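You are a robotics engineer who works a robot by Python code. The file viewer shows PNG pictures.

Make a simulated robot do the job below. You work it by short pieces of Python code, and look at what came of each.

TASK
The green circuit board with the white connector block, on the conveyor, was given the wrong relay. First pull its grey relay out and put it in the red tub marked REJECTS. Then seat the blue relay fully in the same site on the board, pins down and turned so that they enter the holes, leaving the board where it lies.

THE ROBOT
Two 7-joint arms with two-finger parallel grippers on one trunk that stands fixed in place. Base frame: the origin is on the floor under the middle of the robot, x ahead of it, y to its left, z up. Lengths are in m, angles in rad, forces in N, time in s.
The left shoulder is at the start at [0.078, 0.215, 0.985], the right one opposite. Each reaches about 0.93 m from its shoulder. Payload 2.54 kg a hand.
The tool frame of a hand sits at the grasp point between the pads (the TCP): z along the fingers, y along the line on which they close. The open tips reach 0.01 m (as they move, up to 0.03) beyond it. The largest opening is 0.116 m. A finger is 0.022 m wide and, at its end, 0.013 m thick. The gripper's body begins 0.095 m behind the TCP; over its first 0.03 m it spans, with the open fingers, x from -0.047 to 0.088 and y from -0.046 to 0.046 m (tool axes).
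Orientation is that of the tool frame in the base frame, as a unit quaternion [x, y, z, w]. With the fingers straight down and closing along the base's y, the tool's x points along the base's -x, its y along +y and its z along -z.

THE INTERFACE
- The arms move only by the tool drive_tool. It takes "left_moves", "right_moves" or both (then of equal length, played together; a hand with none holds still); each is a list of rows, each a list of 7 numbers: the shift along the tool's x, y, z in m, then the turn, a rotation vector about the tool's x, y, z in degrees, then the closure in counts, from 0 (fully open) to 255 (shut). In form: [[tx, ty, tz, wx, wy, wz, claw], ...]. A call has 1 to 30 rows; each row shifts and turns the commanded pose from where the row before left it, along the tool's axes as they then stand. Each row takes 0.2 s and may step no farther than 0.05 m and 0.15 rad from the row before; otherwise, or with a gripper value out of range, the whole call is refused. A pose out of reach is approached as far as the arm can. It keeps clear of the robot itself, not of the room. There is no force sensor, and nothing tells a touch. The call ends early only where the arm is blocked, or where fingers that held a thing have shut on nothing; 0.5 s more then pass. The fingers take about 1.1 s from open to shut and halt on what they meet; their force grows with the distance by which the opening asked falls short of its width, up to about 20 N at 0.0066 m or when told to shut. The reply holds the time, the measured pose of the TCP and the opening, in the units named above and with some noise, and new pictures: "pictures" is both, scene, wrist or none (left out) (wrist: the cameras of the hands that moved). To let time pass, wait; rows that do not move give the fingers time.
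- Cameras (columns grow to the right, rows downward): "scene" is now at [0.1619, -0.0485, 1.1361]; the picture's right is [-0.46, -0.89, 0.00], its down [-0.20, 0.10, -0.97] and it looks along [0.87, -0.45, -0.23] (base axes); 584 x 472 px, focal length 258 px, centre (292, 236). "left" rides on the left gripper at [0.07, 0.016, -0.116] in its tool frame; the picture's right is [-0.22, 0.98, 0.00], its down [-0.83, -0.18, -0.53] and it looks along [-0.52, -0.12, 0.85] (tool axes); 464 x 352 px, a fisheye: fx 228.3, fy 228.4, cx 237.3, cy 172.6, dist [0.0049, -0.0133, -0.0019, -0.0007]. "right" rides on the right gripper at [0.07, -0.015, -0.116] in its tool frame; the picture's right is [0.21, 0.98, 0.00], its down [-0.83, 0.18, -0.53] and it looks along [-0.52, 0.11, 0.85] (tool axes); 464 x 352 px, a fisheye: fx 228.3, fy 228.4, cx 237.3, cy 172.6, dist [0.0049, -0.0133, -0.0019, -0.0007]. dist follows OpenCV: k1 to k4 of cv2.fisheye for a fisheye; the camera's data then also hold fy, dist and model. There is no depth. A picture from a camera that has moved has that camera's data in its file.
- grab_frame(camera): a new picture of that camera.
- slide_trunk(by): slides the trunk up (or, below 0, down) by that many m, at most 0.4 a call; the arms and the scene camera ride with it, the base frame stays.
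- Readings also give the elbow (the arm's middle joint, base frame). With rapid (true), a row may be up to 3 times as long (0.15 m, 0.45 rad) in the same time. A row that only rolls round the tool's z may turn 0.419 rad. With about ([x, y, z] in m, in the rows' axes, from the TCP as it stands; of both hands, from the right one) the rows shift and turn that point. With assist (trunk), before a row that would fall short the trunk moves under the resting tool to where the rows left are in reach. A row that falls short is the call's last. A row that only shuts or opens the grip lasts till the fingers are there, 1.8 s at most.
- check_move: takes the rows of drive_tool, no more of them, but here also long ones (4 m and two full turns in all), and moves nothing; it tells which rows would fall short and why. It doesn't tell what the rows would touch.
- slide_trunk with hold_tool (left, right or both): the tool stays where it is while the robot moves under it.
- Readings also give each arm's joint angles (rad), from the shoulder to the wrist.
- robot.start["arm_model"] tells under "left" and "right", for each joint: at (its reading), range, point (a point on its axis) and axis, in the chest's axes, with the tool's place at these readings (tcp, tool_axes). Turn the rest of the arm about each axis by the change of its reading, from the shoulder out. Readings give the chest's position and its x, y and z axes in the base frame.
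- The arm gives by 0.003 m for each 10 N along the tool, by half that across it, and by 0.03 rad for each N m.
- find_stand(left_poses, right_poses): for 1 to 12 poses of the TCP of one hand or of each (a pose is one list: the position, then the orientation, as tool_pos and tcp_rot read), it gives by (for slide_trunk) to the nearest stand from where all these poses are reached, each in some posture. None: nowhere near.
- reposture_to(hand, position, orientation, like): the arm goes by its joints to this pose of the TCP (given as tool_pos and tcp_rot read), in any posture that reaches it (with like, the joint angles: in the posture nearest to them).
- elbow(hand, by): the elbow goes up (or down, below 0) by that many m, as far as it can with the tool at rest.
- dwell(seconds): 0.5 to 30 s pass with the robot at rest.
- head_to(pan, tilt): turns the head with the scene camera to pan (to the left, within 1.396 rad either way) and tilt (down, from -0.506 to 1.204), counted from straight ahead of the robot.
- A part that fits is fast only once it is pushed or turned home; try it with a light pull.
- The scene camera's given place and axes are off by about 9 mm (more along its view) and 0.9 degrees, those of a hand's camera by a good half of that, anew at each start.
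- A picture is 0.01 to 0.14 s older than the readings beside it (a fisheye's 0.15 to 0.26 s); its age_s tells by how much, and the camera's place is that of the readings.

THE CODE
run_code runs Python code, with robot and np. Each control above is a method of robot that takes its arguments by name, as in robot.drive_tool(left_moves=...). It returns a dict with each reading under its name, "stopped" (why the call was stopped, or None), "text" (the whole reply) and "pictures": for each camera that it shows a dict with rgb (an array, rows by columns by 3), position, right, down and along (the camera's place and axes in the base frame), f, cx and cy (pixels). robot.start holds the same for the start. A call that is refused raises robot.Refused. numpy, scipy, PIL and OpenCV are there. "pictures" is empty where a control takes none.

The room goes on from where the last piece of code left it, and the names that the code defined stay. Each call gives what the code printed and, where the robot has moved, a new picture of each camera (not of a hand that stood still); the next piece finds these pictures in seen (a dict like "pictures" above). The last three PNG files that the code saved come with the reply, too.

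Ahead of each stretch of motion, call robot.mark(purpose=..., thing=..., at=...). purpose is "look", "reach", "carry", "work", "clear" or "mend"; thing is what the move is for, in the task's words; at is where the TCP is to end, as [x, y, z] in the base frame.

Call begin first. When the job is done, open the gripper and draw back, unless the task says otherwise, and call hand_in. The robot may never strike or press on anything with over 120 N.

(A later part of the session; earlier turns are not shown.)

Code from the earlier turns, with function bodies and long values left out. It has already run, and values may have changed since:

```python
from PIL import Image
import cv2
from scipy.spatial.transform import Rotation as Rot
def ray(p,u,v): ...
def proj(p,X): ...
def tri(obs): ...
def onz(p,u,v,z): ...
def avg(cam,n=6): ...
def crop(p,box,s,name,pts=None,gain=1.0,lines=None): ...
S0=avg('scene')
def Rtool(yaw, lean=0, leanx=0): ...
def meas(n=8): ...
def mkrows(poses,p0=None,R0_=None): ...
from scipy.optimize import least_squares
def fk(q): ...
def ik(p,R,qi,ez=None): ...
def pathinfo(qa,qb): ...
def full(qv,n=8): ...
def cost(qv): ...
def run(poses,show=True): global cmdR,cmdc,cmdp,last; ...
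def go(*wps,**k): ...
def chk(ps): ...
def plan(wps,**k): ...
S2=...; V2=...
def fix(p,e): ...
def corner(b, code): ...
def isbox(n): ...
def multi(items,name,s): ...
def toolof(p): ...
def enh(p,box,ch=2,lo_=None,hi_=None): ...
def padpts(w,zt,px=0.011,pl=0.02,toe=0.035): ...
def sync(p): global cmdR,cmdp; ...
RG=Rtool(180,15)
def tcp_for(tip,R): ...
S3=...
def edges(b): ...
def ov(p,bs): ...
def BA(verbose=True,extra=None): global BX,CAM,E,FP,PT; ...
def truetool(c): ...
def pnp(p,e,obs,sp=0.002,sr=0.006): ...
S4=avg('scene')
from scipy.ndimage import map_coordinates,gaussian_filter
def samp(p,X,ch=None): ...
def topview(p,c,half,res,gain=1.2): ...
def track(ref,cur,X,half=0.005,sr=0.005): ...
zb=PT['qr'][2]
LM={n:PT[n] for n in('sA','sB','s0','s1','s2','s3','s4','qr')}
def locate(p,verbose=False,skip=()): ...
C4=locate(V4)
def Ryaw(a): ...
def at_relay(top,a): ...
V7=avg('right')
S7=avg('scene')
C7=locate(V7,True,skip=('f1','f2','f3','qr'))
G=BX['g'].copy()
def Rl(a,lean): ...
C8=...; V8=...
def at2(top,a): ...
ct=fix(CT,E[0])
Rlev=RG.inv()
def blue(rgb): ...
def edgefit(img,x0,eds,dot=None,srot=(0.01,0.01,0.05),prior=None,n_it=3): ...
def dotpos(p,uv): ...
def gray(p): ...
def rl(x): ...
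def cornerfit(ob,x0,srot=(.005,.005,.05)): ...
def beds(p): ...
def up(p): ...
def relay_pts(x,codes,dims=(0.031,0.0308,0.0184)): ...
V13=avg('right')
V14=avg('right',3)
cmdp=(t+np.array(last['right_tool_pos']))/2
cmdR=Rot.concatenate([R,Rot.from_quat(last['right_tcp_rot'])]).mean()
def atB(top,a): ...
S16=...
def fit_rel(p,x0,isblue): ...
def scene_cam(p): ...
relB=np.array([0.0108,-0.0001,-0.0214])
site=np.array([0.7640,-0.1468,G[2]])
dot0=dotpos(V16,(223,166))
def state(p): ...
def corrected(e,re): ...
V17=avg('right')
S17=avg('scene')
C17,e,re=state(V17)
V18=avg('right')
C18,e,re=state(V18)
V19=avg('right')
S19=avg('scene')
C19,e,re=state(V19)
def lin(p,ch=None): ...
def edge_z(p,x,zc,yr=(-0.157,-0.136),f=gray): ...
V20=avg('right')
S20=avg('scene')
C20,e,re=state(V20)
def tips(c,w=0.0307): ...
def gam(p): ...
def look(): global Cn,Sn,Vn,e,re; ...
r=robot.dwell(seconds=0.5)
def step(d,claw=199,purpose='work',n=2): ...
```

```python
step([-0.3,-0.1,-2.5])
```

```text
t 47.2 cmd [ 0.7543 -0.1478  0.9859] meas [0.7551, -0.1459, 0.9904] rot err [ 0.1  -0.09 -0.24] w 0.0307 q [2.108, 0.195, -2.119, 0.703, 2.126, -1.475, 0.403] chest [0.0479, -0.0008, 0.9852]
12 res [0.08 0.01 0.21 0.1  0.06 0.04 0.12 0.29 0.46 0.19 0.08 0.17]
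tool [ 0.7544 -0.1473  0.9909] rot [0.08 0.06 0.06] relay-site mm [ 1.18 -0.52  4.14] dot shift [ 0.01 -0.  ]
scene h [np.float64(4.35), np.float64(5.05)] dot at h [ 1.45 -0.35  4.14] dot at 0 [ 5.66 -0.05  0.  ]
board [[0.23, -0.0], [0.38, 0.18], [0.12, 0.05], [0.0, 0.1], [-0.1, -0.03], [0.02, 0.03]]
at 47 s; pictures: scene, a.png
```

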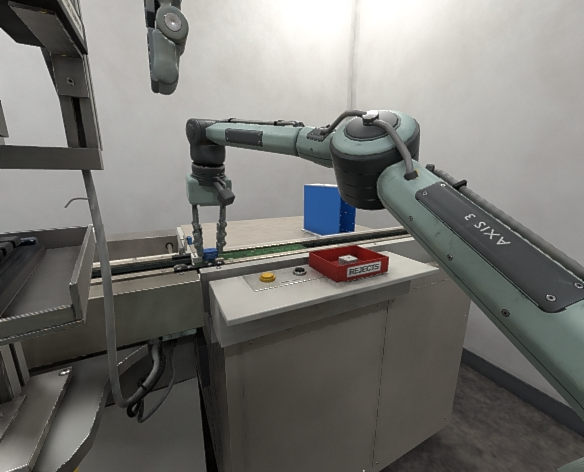

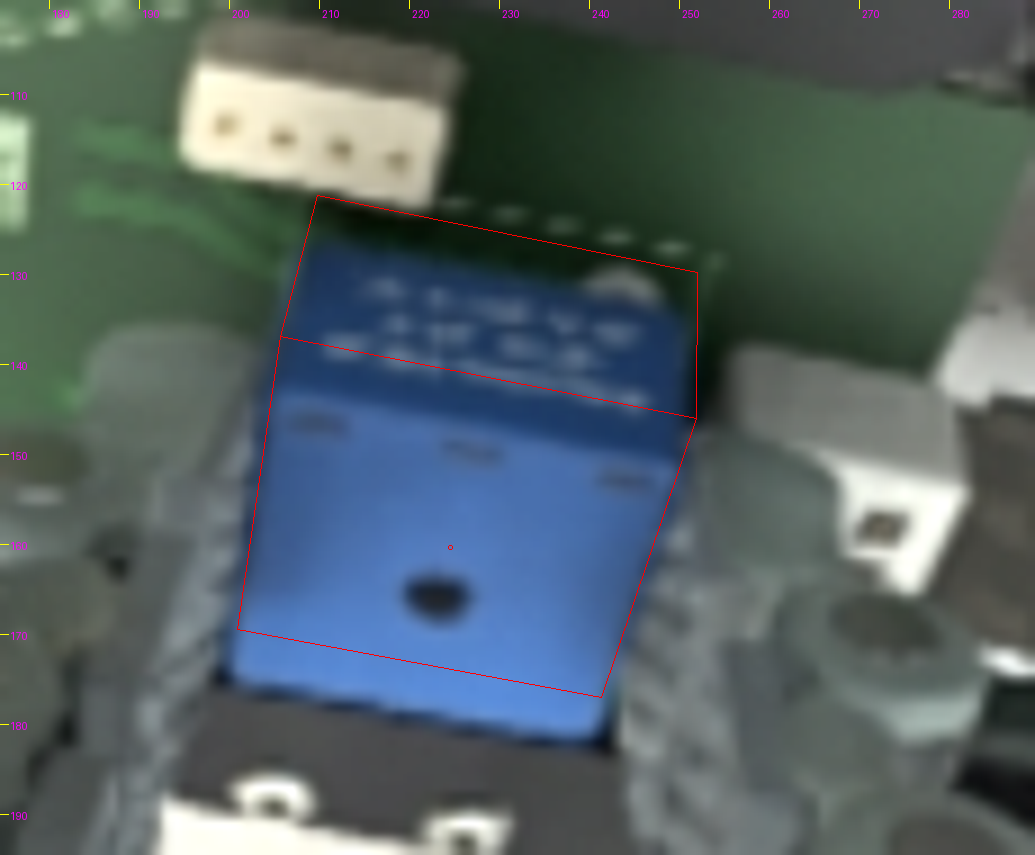

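```python
step((np.array([0.7524,-0.1470,0.9890])-cmdp)*1000)
```

```text
t 47.8 cmd [ 0.7524 -0.147   0.989 ] meas [0.7546, -0.1462, 0.9913] rot err [-0.01  0.14 -0.26] w 0.0307 q [2.112, 0.197, -2.121, 0.71, 2.124, -1.477, 0.408] chest [0.0483, -0.0007, 0.985]
12 res [0.1  0.08 0.2  0.1  0.08 0.04 0.06 0.3  0.52 0.14 0.11 0.34]
tool [ 0.7538 -0.1472  0.9908] rot [ 0.07 -0.14 -0.13] relay-site mm [ 0.63 -0.48  4.04] dot shift [ 0.01 -0.  ]
scene h [np.float64(3.71), np.float64(4.67)] dot at h [ 0.91 -0.31  4.04] dot at 0 [ 5.05 -0.03  0.  ]
board [[0.26, -0.01], [0.4, 0.2], [0.11, -0.01], [-0.1, -0.01], [-0.08, -0.07], [0.01, 0.04]]
at 48 s; pictures: scene, a.png
```

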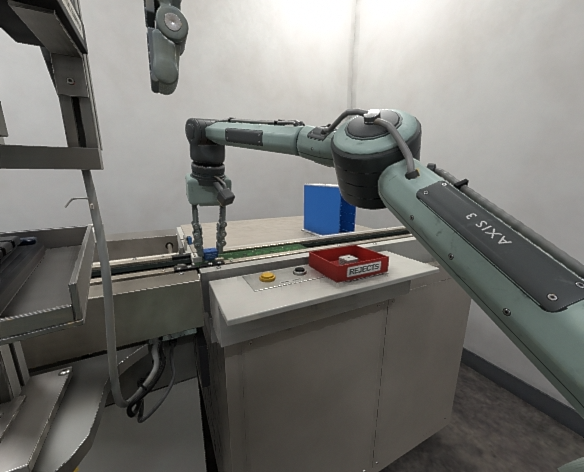

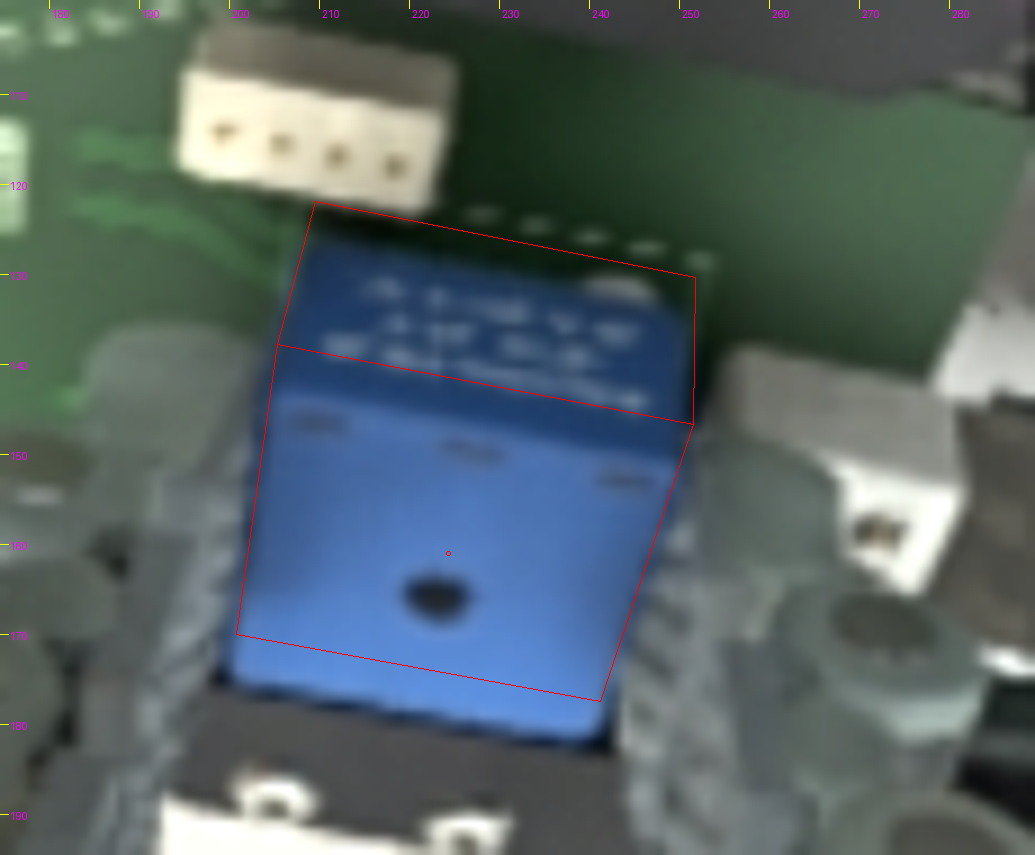

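```python
step([-0.4,0.35,0.3])
```

```text
t 48.2 cmd [ 0.752  -0.1467  0.9893] meas [0.753, -0.146, 0.9891] rot err [-0.01  0.14 -0.26] w 0.0307 q [2.115, 0.202, -2.121, 0.724, 2.122, -1.473, 0.417] chest [0.0482, -0.0009, 0.9851]
12 res [0.11 0.06 0.12 0.1  0.18 0.11 0.1  0.29 0.39 0.21 0.09 0.48]
tool [ 0.7527 -0.1469  0.9906] rot [ 0.01 -0.13 -0.1 ] relay-site mm [-0.42 -0.23  3.84] dot shift [ 0.01 -0.03]
scene h [np.float64(3.36), np.float64(3.73)] dot at h [-0.17 -0.06  3.84] dot at 0 [3.76 0.2  0.  ]
board [[0.24, 0.04], [0.35, 0.19], [0.13, 0.06], [-0.11, 0.0], [-0.06, -0.07], [-0.03, 0.08]]
at 48 s; pictures: scene, a.png
```

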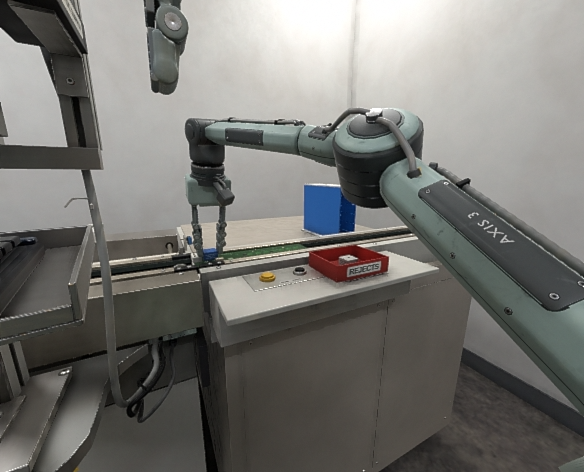

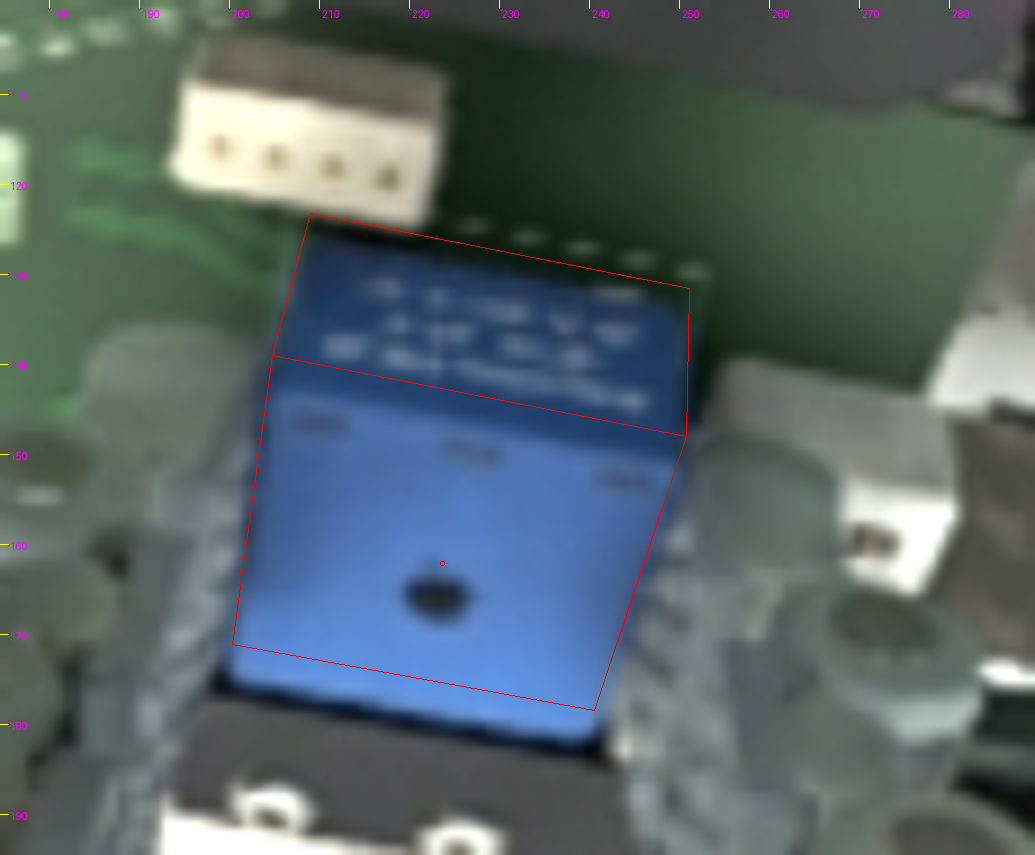

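```python
robot.mark(purpose='work',thing='blue relay',at=cmdp.tolist())
run([(cmdp,cmdR,172)])
look()
crop(Sn,(188,236,226,268),20,'b.png',gain=1.3,lines=ov(scene_cam(Sn),[G,BX['c']]))
print([edge_z(Sn,G[0]-.0155,G[2]+.001,f=f) for f in(gray,lin)])
```

```text
t 49.0 cmd [ 0.752  -0.1467  0.9893] meas [0.7526, -0.1451, 0.9891] rot err [ 0.09  0.14 -0.13] w 0.0372 q [2.115, 0.201, -2.119, 0.724, 2.122, -1.473, 0.417] chest [0.0483, -0.0008, 0.9851]
12 res [0.07 0.08 0.03 0.11 0.01 0.09 0.07 0.35 0.44 0.3  0.1  0.13]
tool [ 0.752  -0.1457  0.99  ] rot [ 0.05 -0.21 -0.08] relay-site mm [-1.14  1.02  3.27] dot shift [-1.23 -0.71]
scene h [np.float64(2.85), np.float64(3.07)] dot at h [-1.33  0.25  3.27] dot at 0 [2.02 0.45 0.  ]
board [[0.28, 0.11], [0.37, 0.16], [0.21, 0.1], [0.04, 0.0], [-0.11, -0.03], [0.03, 0.0]]
[np.float64(2.81), np.float64(3.09)]
at 49 s; pictures: scene, right, a.png, b.png
```

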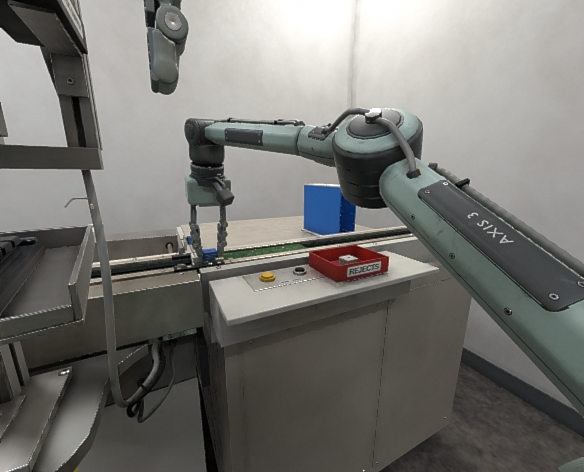

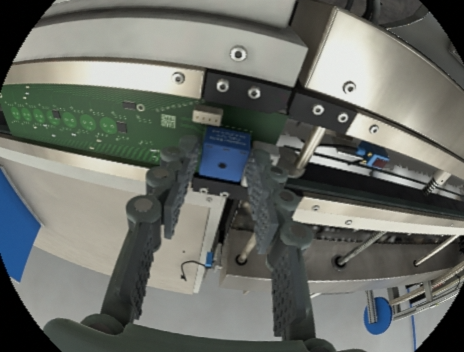

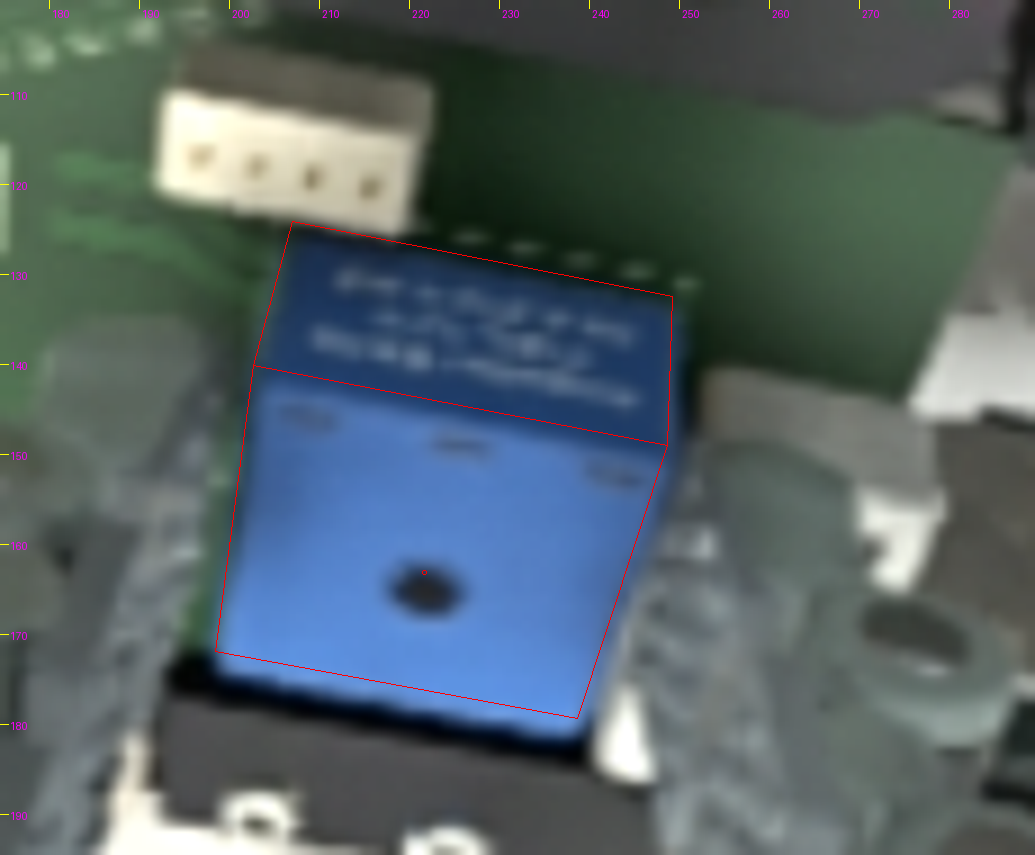

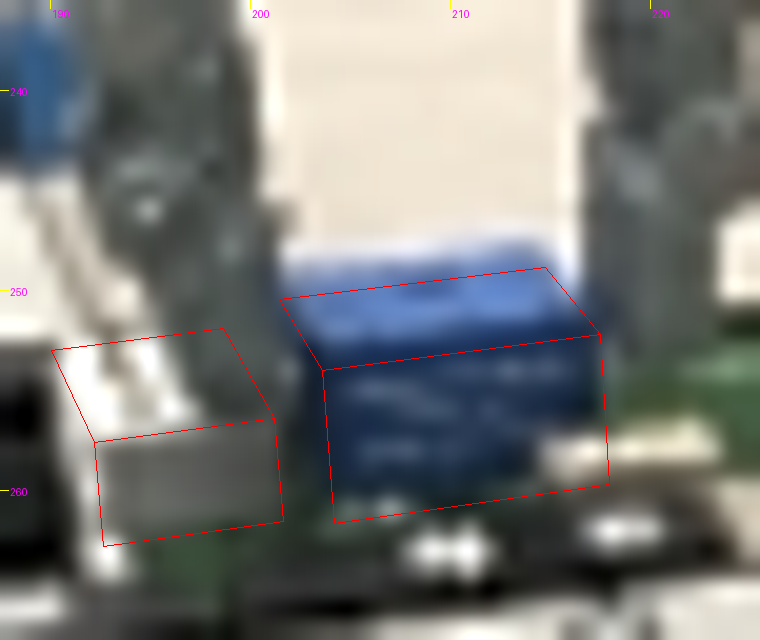

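```python
V21,S21,C21=Vn,Sn,Cn;L21=avg('left')
def scene_cam(p):
    f=lambda q:cv2.resize(gaussian_filter(gray(q),0.7)[240:335,110:335].astype(np.float32),None,fx=3,fy=3,interpolation=cv2.INTER_CUBIC)
    m=np.full((95,225),255,np.uint8);m[:24,72:120]=0;m[34:70,105:145]=0;m[:14,150:]=0
    w=np.eye(2,3,dtype=np.float32);_,w=cv2.findTransformECC(f(S3),f(p),w,cv2.MOTION_TRANSLATION,(3,100,1e-6),cv2.resize(m,None,fx=3,fy=3,interpolation=0),1)
    c=dict(CAM['S3']);c['rgb']=p['rgb'];c['cx']+=w[0,2]/3;c['cy']+=w[1,2]/3;return c
for nm,p,h in(('S0',S0,0),('S2',S2,0),('S3',S3,0),('S4',S4,0),('S16',S16,16.7),('S17',S17,6.3),('S19',S19,3.8),('S20',S20,3.6),('S21',S21,2.5)):
    print(nm,h,round(scene_cam(p)['cy']-236,2),[float(edge_z(p,G[0]+dx,G[2]+h/1000,yr=(-.156,-.138),f=f)) for dx in(-.0155,.0155) for f in(gray,lin)])
def face(p,c):
    ys,zs=np.meshgrid(G[1]+np.linspace(.03,-.03,300),G[2]+np.linspace(.02,-.03,250));X=np.c_[np.full(ys.size,G[0]-.0155),ys.ravel(),zs.ravel()]
    uv=proj(c,X).reshape(250,300,2).astype(np.float32);im=cv2.remap(gam(p)['rgb'],uv[...,0],uv[...,1],cv2.INTER_CUBIC);im[100,::4]=(255,0,0);im[80,::8]=(255,255,0);return im
Image.fromarray(np.hstack([face(p,scene_cam(p)) for p in(S4,S17,S19,S20,S21)])).save('a.png')
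ims=[topview(c,np.r_[G[:2],z],0.024,0.0001,2) for c,z in((C4,G[2]),(C19,G[2]+.0038),(C21,G[2]+.002),(C4,zb),(C19,zb),(C21,zb))]
for im in ims:
    for k in(240-155,240,240+155):im[k,::4]=255;im[::4,k]=255
Image.fromarray(np.vstack([np.hstack(ims[:3]),np.hstack(ims[3:])])).save('b.png')
```

```text
S0 0 0.33 [-0.28, -0.0, -1.81, -1.33]
S2 0 0.02 [-0.39, -0.1, -0.59, -0.42]
S3 0 0.0 [-0.25, 0.09, -1.82, -1.74]
S4 0 0.11 [-0.39, -0.11, -2.03, -1.9]
S16 16.7 0.4 [15.8, 16.39, 17.07, 17.41]
S17 6.3 0.4 [5.68, 6.42, 6.09, 6.37]
S19 3.8 0.64 [3.71, 4.01, 3.91, 4.03]
S20 3.6 0.39 [3.7, 4.31, 3.8, 4.04]
S21 2.5 0.47 [2.8, 3.02, 2.84, 3.03]
at 49 s; pictures: a.png, b.png
```

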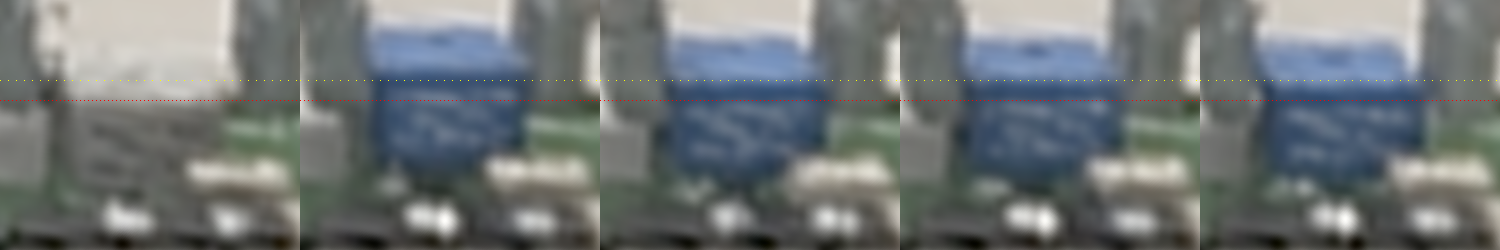

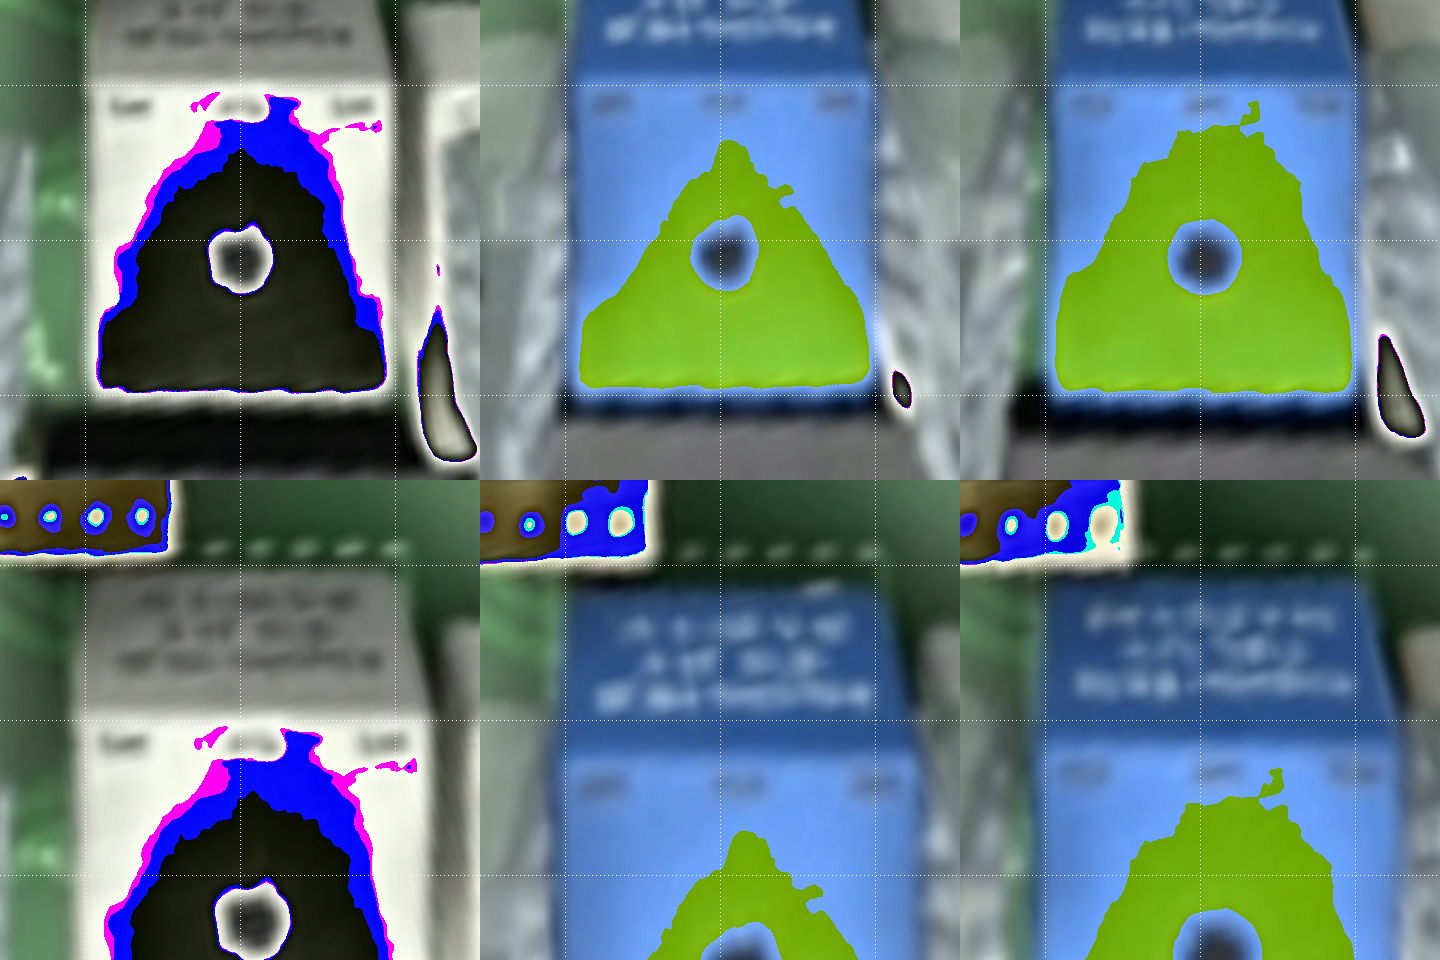

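```python
def photofit(pa,xa,pb,x0):
    a=np.linspace(-1,1,60)
    A,B=np.meshgrid(a,a);top=np.c_[A.ravel()*.0155+.0005,B.ravel()*.0135,0*A.ravel()]
    A,B=np.meshgrid(np.linspace(0,1,25),a);fr=np.c_[0*A.ravel()-.0155,B.ravel()*.0135,-A.ravel()*.017]
    X=np.r_[top,fr];hp=lambda p:gaussian_filter(np.log(gray(p)+20),.9)-gaussian_filter(np.log(gray(p)+20),2.5)
    sm=lambda I,x:map_coordinates(I,proj(ct,Rlev.apply(x[:3]+Rot.from_rotvec([0,0,x[3]]).apply(X)))[:,::-1].T,order=3)
    T=sm(hp(pa),np.r_[xa,0]);I=hp(pb)
    s=least_squares(lambda x:x[4]*sm(I,x)-T,np.r_[x0,0,1],x_scale=[.001,.001,.001,.01,.1],diff_step=None);return s.x
for nm,p,c in(('V17',V17,C17),('V18',V18,C18),('V20',V20,C20),('V21',V21,C21)):
    x=photofit(V19,relB,p,relB);t,R=truetool(c);print(nm,x,((t+R.apply(Rlev.apply(x[:3]))-site)*1000).round(2))
print('V13 vs V14',photofit(V14,relB,V13,relB))
# pin length from the grey relay when it stood on the board
c7=scene_cam(S7);d7=dotpos(V7,(227.5,127));d8=dotpos(V8,(225,164))
print(tri([(C7,*d7),(c7,232,248)])[0][2]-tri([(CAM['V2'],*dotpos(V2,(230,141))),(scene_cam(S2),209,250)])[0][2],tri([(C7,*d7),(C8,*d8)])[0][2]-PT['gd'][2])
```

```text
V17 [ 0.0104 -0.0001 -0.0209 -0.003   1.1167] [1.05 0.21 6.81]
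V18 [ 0.0109 -0.0001 -0.0215 -0.0018  1.0217] [-0.09 -0.41  3.86]
V20 [ 0.0108 -0.0001 -0.0213 -0.0008  0.9903] [-0.64  0.17  3.59]
V21 [ 0.0107 -0.001  -0.0214 -0.007   0.7866] [-1.26  0.14  3.22]
V13 vs V14 [ 0.0115 -0.0002 -0.0226 -0.0168  0.9449]
0.00248780200666443 0.004997440627930949
at 49 s; pictures: none, as the robot has not moved
```

```python
def look():
    global Vn,Sn,Cn,e,re,rel
    Vn=avg('right');Sn=avg('scene');Cn=locate(Vn,False,skip=('f1','f2','f3'));t,R=truetool(Cn);re=(R*RG.inv()).as_rotvec()
    dd=dotpos(Vn,dotpos(Vn,proj(Cn,PT['gd']+[0,0,.002])[0]));i0=(onz(Cn,*dd,PT['gd'][2])-PT['gd'])*1000
    hs=[float(edge_z(Sn,G[0]+dx,G[2]+i0[0]/1000,yr=(-.156,-.138),f=f)) for dx in(-.0155,.0155) for f in(gray,lin)]
    h,x=np.linalg.solve([[1,.28],[1.02,1]],[np.mean(hs),i0[0]-.15]);X=onz(Cn,*dd,PT['gd'][2]+h/1000)-PT['gd']+site
    rel=photofit(V19,relB,Vn,RG.apply(R.inv().apply(X-t)));e=t+R.apply(Rlev.apply(rel[:3]))-site
    print('tool',t,'rot',np.degrees(re).round(2),'\n dot at 0',i0.round(2),'scene h',hs,'-> h,x',round(h,2),round(x,2),'\n photo rel',rel,'relay-site',(e*1000).round(2))
    print(' board',[((onz(Cn,*track(C4,Cn,LM[k],0.005,0.002)[0],LM[k][2])-LM[k])*1000).round(2)[:2].tolist() for k in('qr','ring','chip')])
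    multi([(Vn,(180,105,285,195),dict(gain=1.5,lines=ov(Cn,[G]),pts=proj(Cn,PT['gd'])))],'a.png',9)
step([0,-0.4,4.0],claw=172,purpose='mend')
```

```text
t 49.9 cmd [ 0.752  -0.1471  0.9933] meas [0.7534, -0.1449, 0.9931] rot err [-0.01  0.14 -0.26] w 0.0372 q [2.115, 0.195, -2.115, 0.707, 2.122, -1.484, 0.41] chest [0.0485, -0.0008, 0.9851]
tool [ 0.7521 -0.146   0.9935] rot [ 0.07 -0.13 -0.04] 
 dot at 0 [2.06 0.44 0.  ] scene h [2.87, 3.08, 3.1, 3.28] -> h,x 3.57 -1.73 
 photo rel [ 0.0105 -0.0007 -0.0246  0.0012  0.7748] relay-site [-1.4   0.08  3.57]
 board [[0.43, 0.09], [0.28, 0.08], [0.14, 0.05]]
at 50 s; pictures: scene, right, a.png
```

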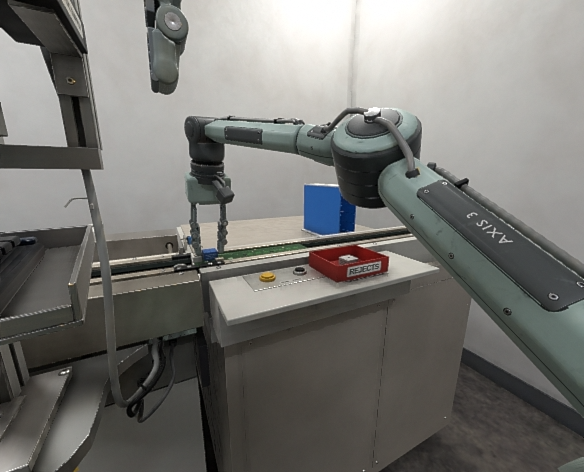

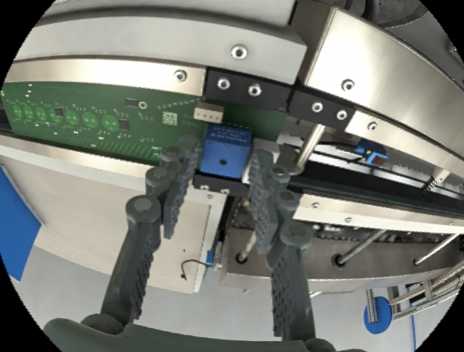

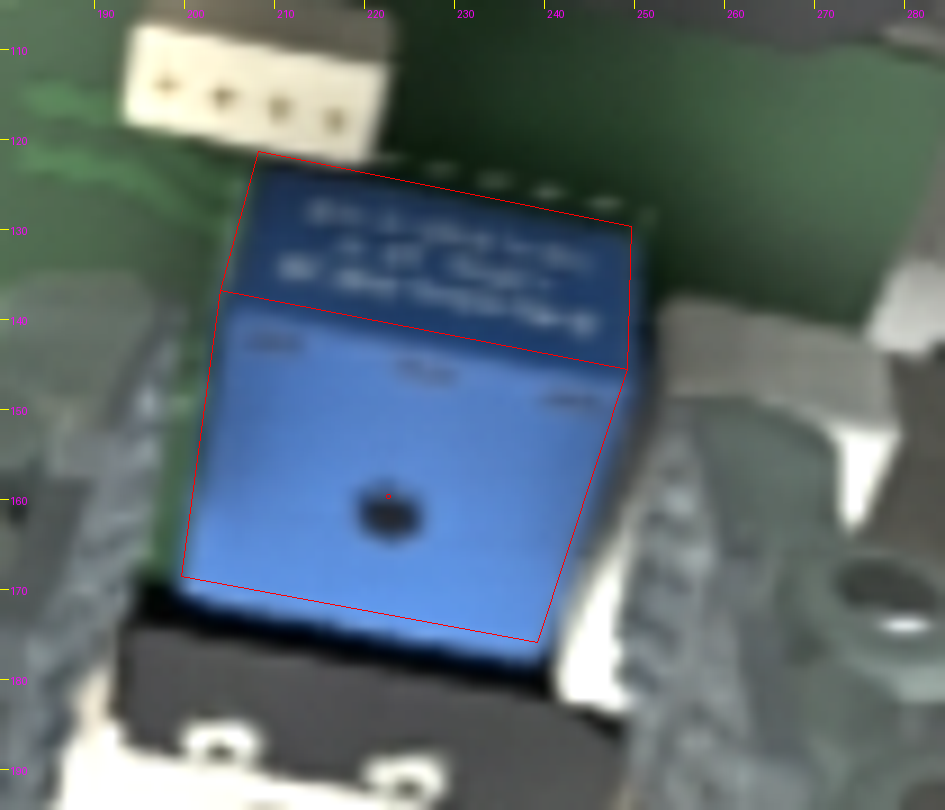

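```python
p=cmdp+[0.0003,-0.0008,0.0011]
robot.mark(purpose='mend',thing='blue relay',at=p.tolist())
run([(p,cmdR,172),(p,cmdR,199)]);look()
```

```text
t 51.4 cmd [ 0.7523 -0.1479  0.9944] meas [0.7523, -0.1461, 0.9927] rot err [-0.01  0.14 -0.26] w 0.0309 q [2.115, 0.197, -2.114, 0.707, 2.121, -1.484, 0.407] chest [0.0485, -0.0008, 0.9851]
tool [ 0.7525 -0.1474  0.9937] rot [ 0.02 -0.1  -0.08] 
 dot at 0 [ 2.02 -0.33  0.  ] scene h [3.02, 3.31, 3.23, 3.42] -> h,x 3.81 -2.01 
 photo rel [ 0.01   -0.0001 -0.0247  0.0001  0.8022] relay-site [-1.43 -0.65  3.66]
 board [[0.32, -0.04], [0.25, 0.08], [0.06, 0.2]]
at 51 s; pictures: scene, right, a.png
```

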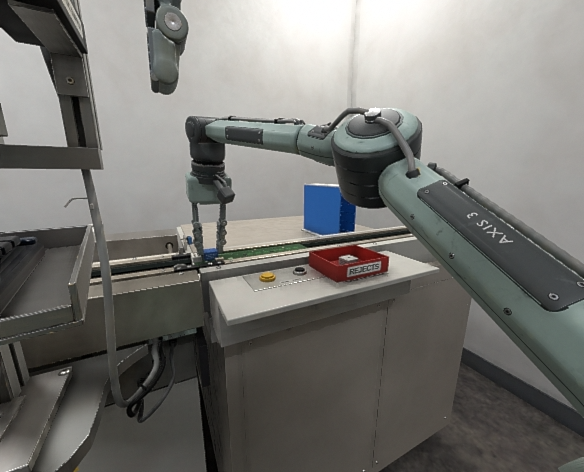

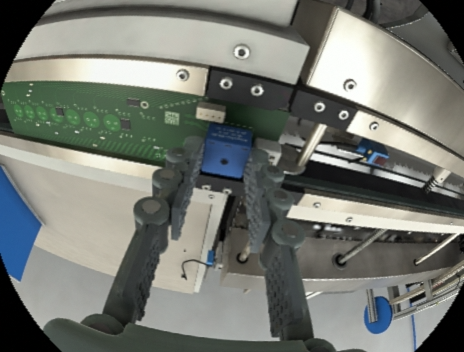

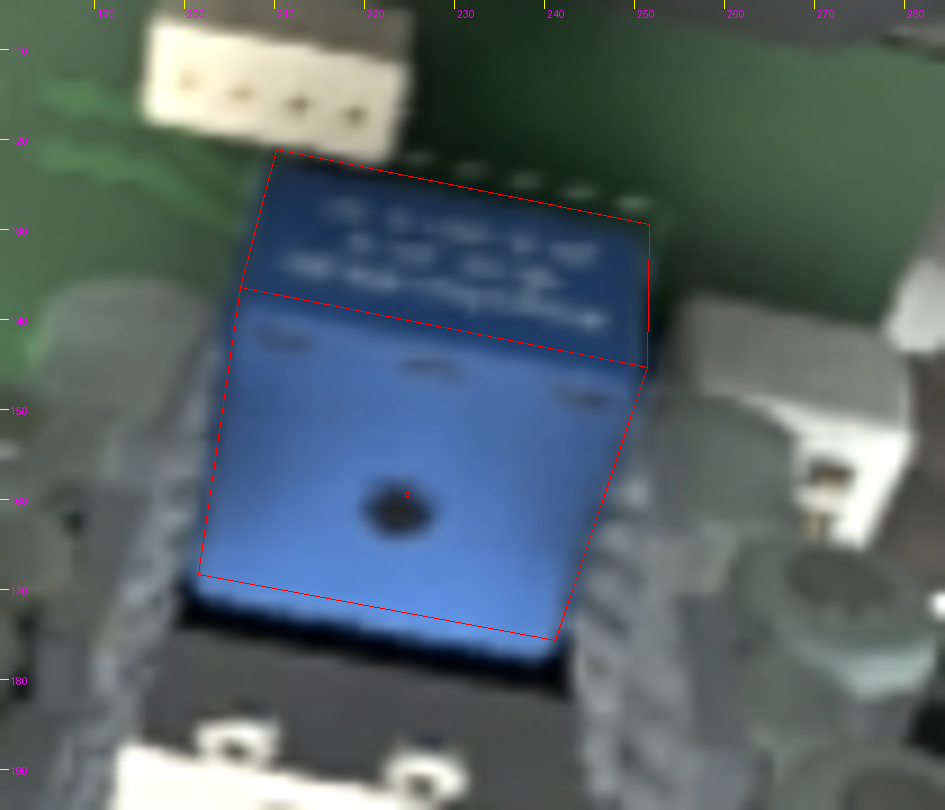

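```python
pts=[(0.7528,-0.1475,0.9925),(0.7534,-0.1474,0.9915),(0.7539,-0.1474,0.9910),(0.7543,-0.1474,0.9906),(0.7545,-0.1474,0.9902)]
robot.mark(purpose='work',thing='blue relay',at=list(pts[-1]))
run([(np.array(p),cmdR,199) for p in pts]);look()
```

```text
t 52.5 cmd [ 0.7545 -0.1474  0.9902] meas [0.7554, -0.1462, 0.993] rot err [ 0.09  0.14 -0.13] w 0.0309 q [2.107, 0.19, -2.11, 0.688, 2.119, -1.489, 0.4] chest [0.048, -0.0008, 0.9852]
tool [ 0.7542 -0.1469  0.9937] rot [-0.01 -0.09 -0.15] 
 dot at 0 [3.63 0.09 0.  ] scene h [3.5, 3.73, 3.55, 3.67] -> h,x 3.69 -0.28 
 photo rel [ 0.0103 -0.0001 -0.0252 -0.0029  0.938 ] relay-site [ 0.55 -0.24  3.13]
 board [[0.34, 0.04], [0.18, 0.01], [-0.05, -0.03]]
at 53 s; pictures: scene, a.png
```

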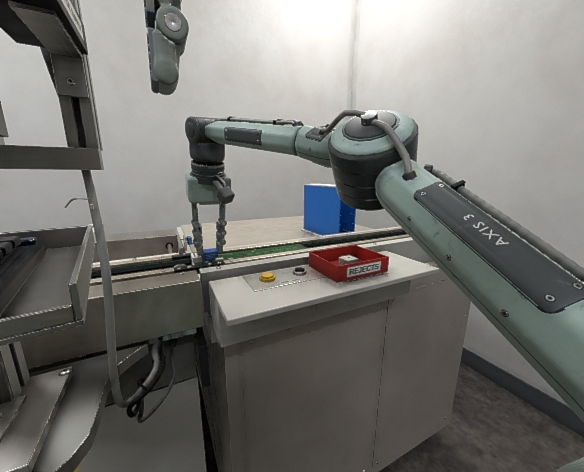

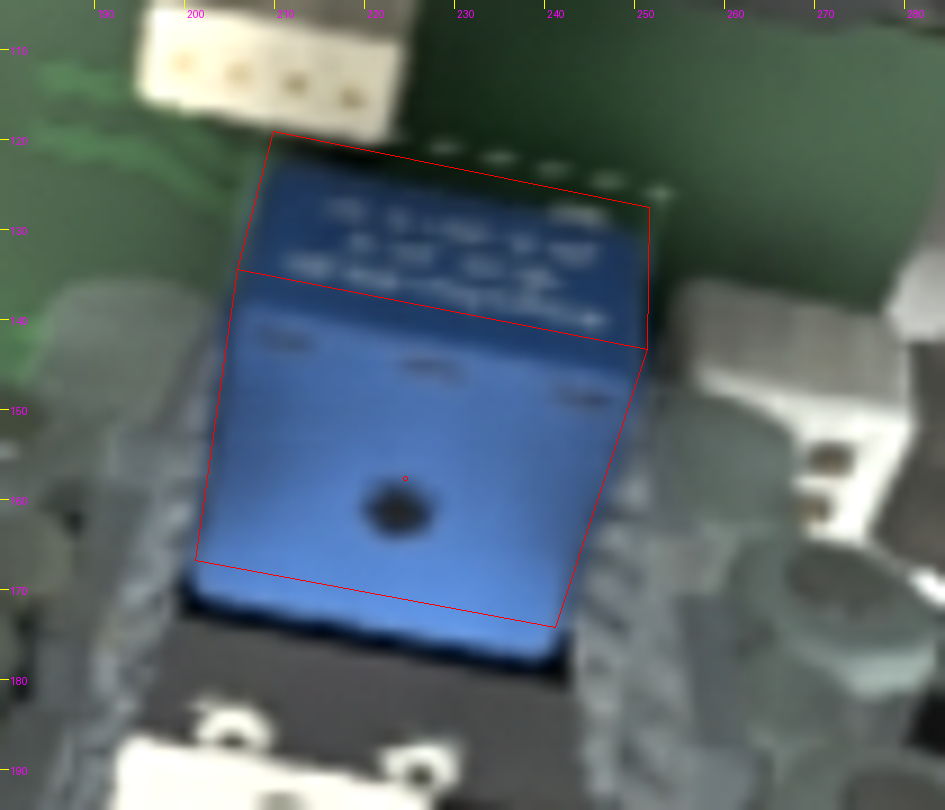

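```python
step([0.9,0.1,-0.5],n=4)
```

```text
t 53.4 cmd [ 0.7554 -0.1473  0.9897] meas [0.7551, -0.1465, 0.9916] rot err [ 0.1   0.27 -0.24] w 0.0309 q [2.105, 0.19, -2.112, 0.689, 2.119, -1.485, 0.4] chest [0.0483, -0.0007, 0.9851]
tool [ 0.7546 -0.1469  0.991 ] rot [ 0.13  0.01 -0.06] 
 dot at 0 [1.39 0.05 0.  ] scene h [0.97, 1.32, 0.79, 0.91] -> h,x 0.91 0.32 
 photo rel [ 0.0097 -0.0001 -0.0243  0.0001  0.764 ] relay-site [ 0.33 -0.13  1.36]
 board [[0.31, 0.02], [0.16, 0.07], [-0.05, -0.06]]
at 53 s; pictures: scene, a.png
```

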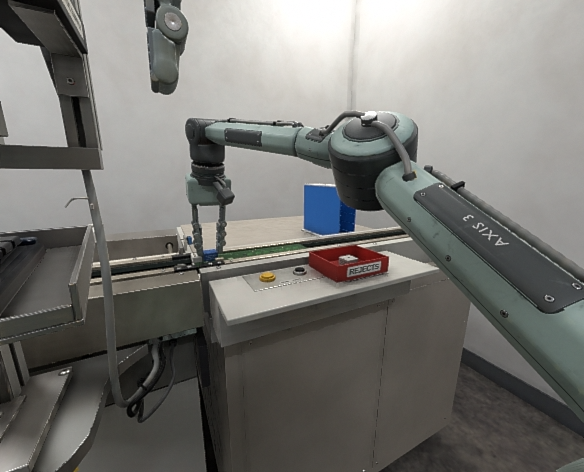

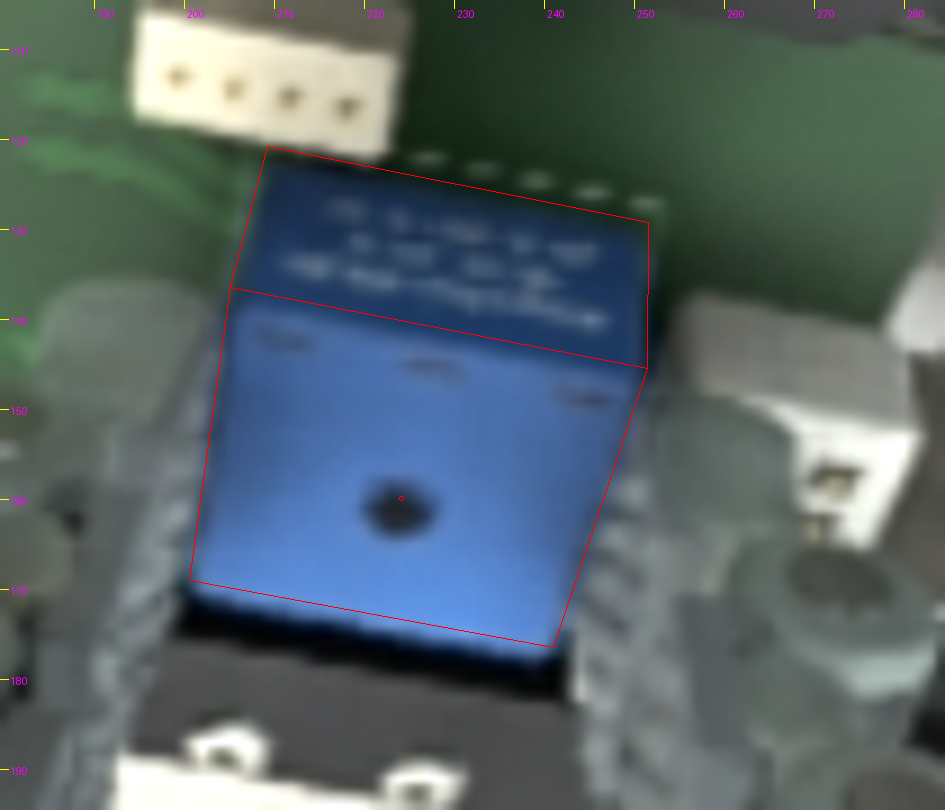

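```python
p0=cmdp.copy()
pH=np.array([0.7635,-0.1473,1.0045])
robot.mark(purpose='reach',thing='blue relay (its top, to press it home)',at=pH.tolist())
run([(p0+[-0.0005,0,0.0012],cmdR,172),(p0+[-0.0005,0,0.0012],cmdR,172),(p0+[-0.0005,0,0.0012],cmdR,172),(p0+[0,0,0.005],cmdR,172),(p0+[0.003,0,0.011],cmdR,172),(pH,cmdR,172)]);look()
```

```text
t 55.0 cmd [ 0.7635 -0.1473  1.0045] meas [0.762, -0.1462, 1.0034] rot err [ 0.1   0.27 -0.24] w 0.0373 q [2.084, 0.141, -2.096, 0.562, 2.119, -1.536, 0.344] chest [0.0485, -0.0008, 0.9851]
tool [ 0.7619 -0.1478  1.0042] rot [ 0.24  0.07 -0.07] 
 dot at 0 [ 0.33 -0.3   0.  ] scene h [-0.66, 0.16, -0.2, 0.06] -> h,x -0.29 0.48 
 photo rel [ 0.003   0.0003 -0.0392  0.0004  0.905 ] relay-site [ 0.84 -0.46 -0.36]
 board [[0.32, 0.03], [0.21, 0.08], [0.14, 0.25]]
at 55 s; pictures: scene, right, a.png
```

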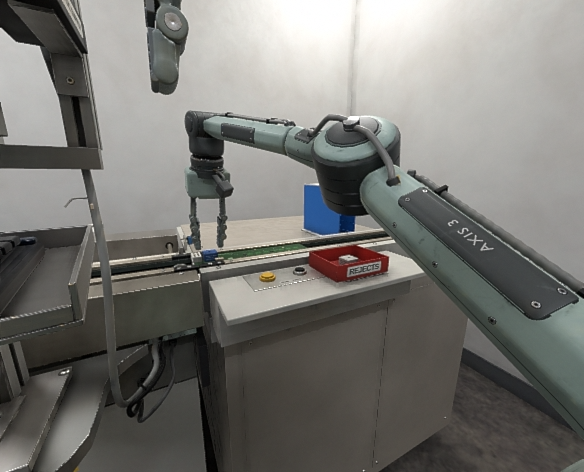

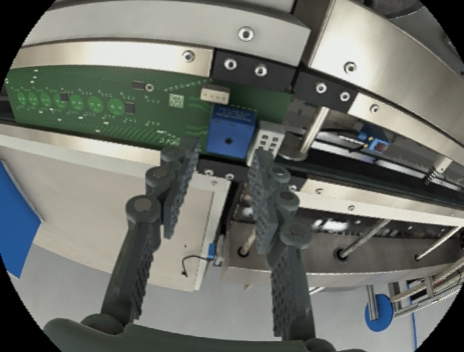

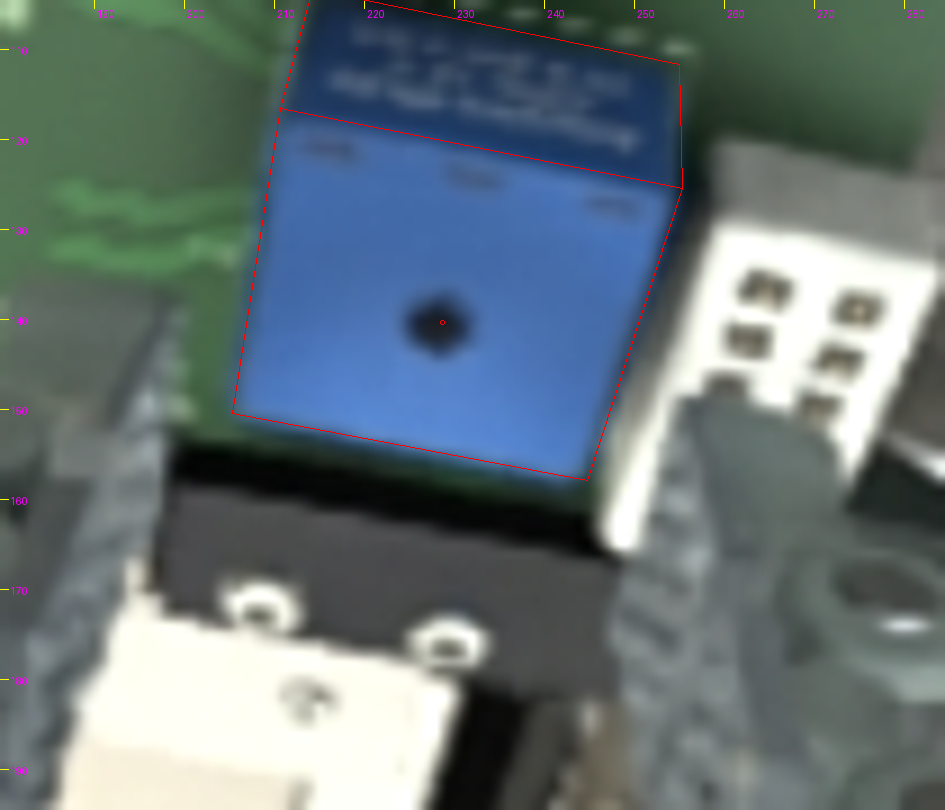

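```python
V22,C22=Vn,Cn
pP=np.array([0.7665,-0.1472,0.9915])
robot.mark(purpose='work',thing='blue relay',at=pP.tolist())
ps=[(np.array([0.7650,-0.1472,1.0042]),cmdR,255),(np.array([0.7662,-0.1472,1.0036]),cmdR,255),(np.array([0.7665,-0.1472,1.0030]),cmdR,255),(np.array([0.7665,-0.1472,1.0025]),cmdR,255),(np.array([0.7665,-0.1472,1.0015]),cmdR,255)]+[(np.array([0.7665,-0.1472,z]),cmdR,255) for z in(0.9995,0.9975,0.9955,0.9935,0.9915)]
c=chk(ps);print(c)
if 'every' in c:
    run(ps)
    V23=avg('right');S23=avg('scene');C23=locate(V23,True,skip=('f1','f2','f3'));t,R=truetool(C23);print(t,np.degrees((R*RG.inv()).as_rotvec()))
    crop(V23,(180,95,285,185),9,'a.png',gain=1.5,lines=ov(C23,[G]));crop(S23,(188,236,226,268),20,'b.png',gain=1.3,lines=ov(scene_cam(S23),[G,BX['c']]))
```

```text
every row is in reach
t 57.4 cmd [ 0.7665 -0.1472  0.9915] meas [0.7681, -0.1454, 0.9954] rot err [ 0.1   0.14 -0.24] w 0.0003 q [2.075, 0.124, -2.147, 0.545, 2.164, -1.511, 0.33] chest [0.0482, -0.0007, 0.9851]
12 res [0.25 0.07 0.2  0.18 0.05 0.03 0.14 0.44 0.74 0.41 0.03 0.14]
[ 0.7673 -0.1458  0.9946] [ 0.1948 -0.0835 -0.0835]
at 57 s; pictures: scene, right, a.png, b.png
```

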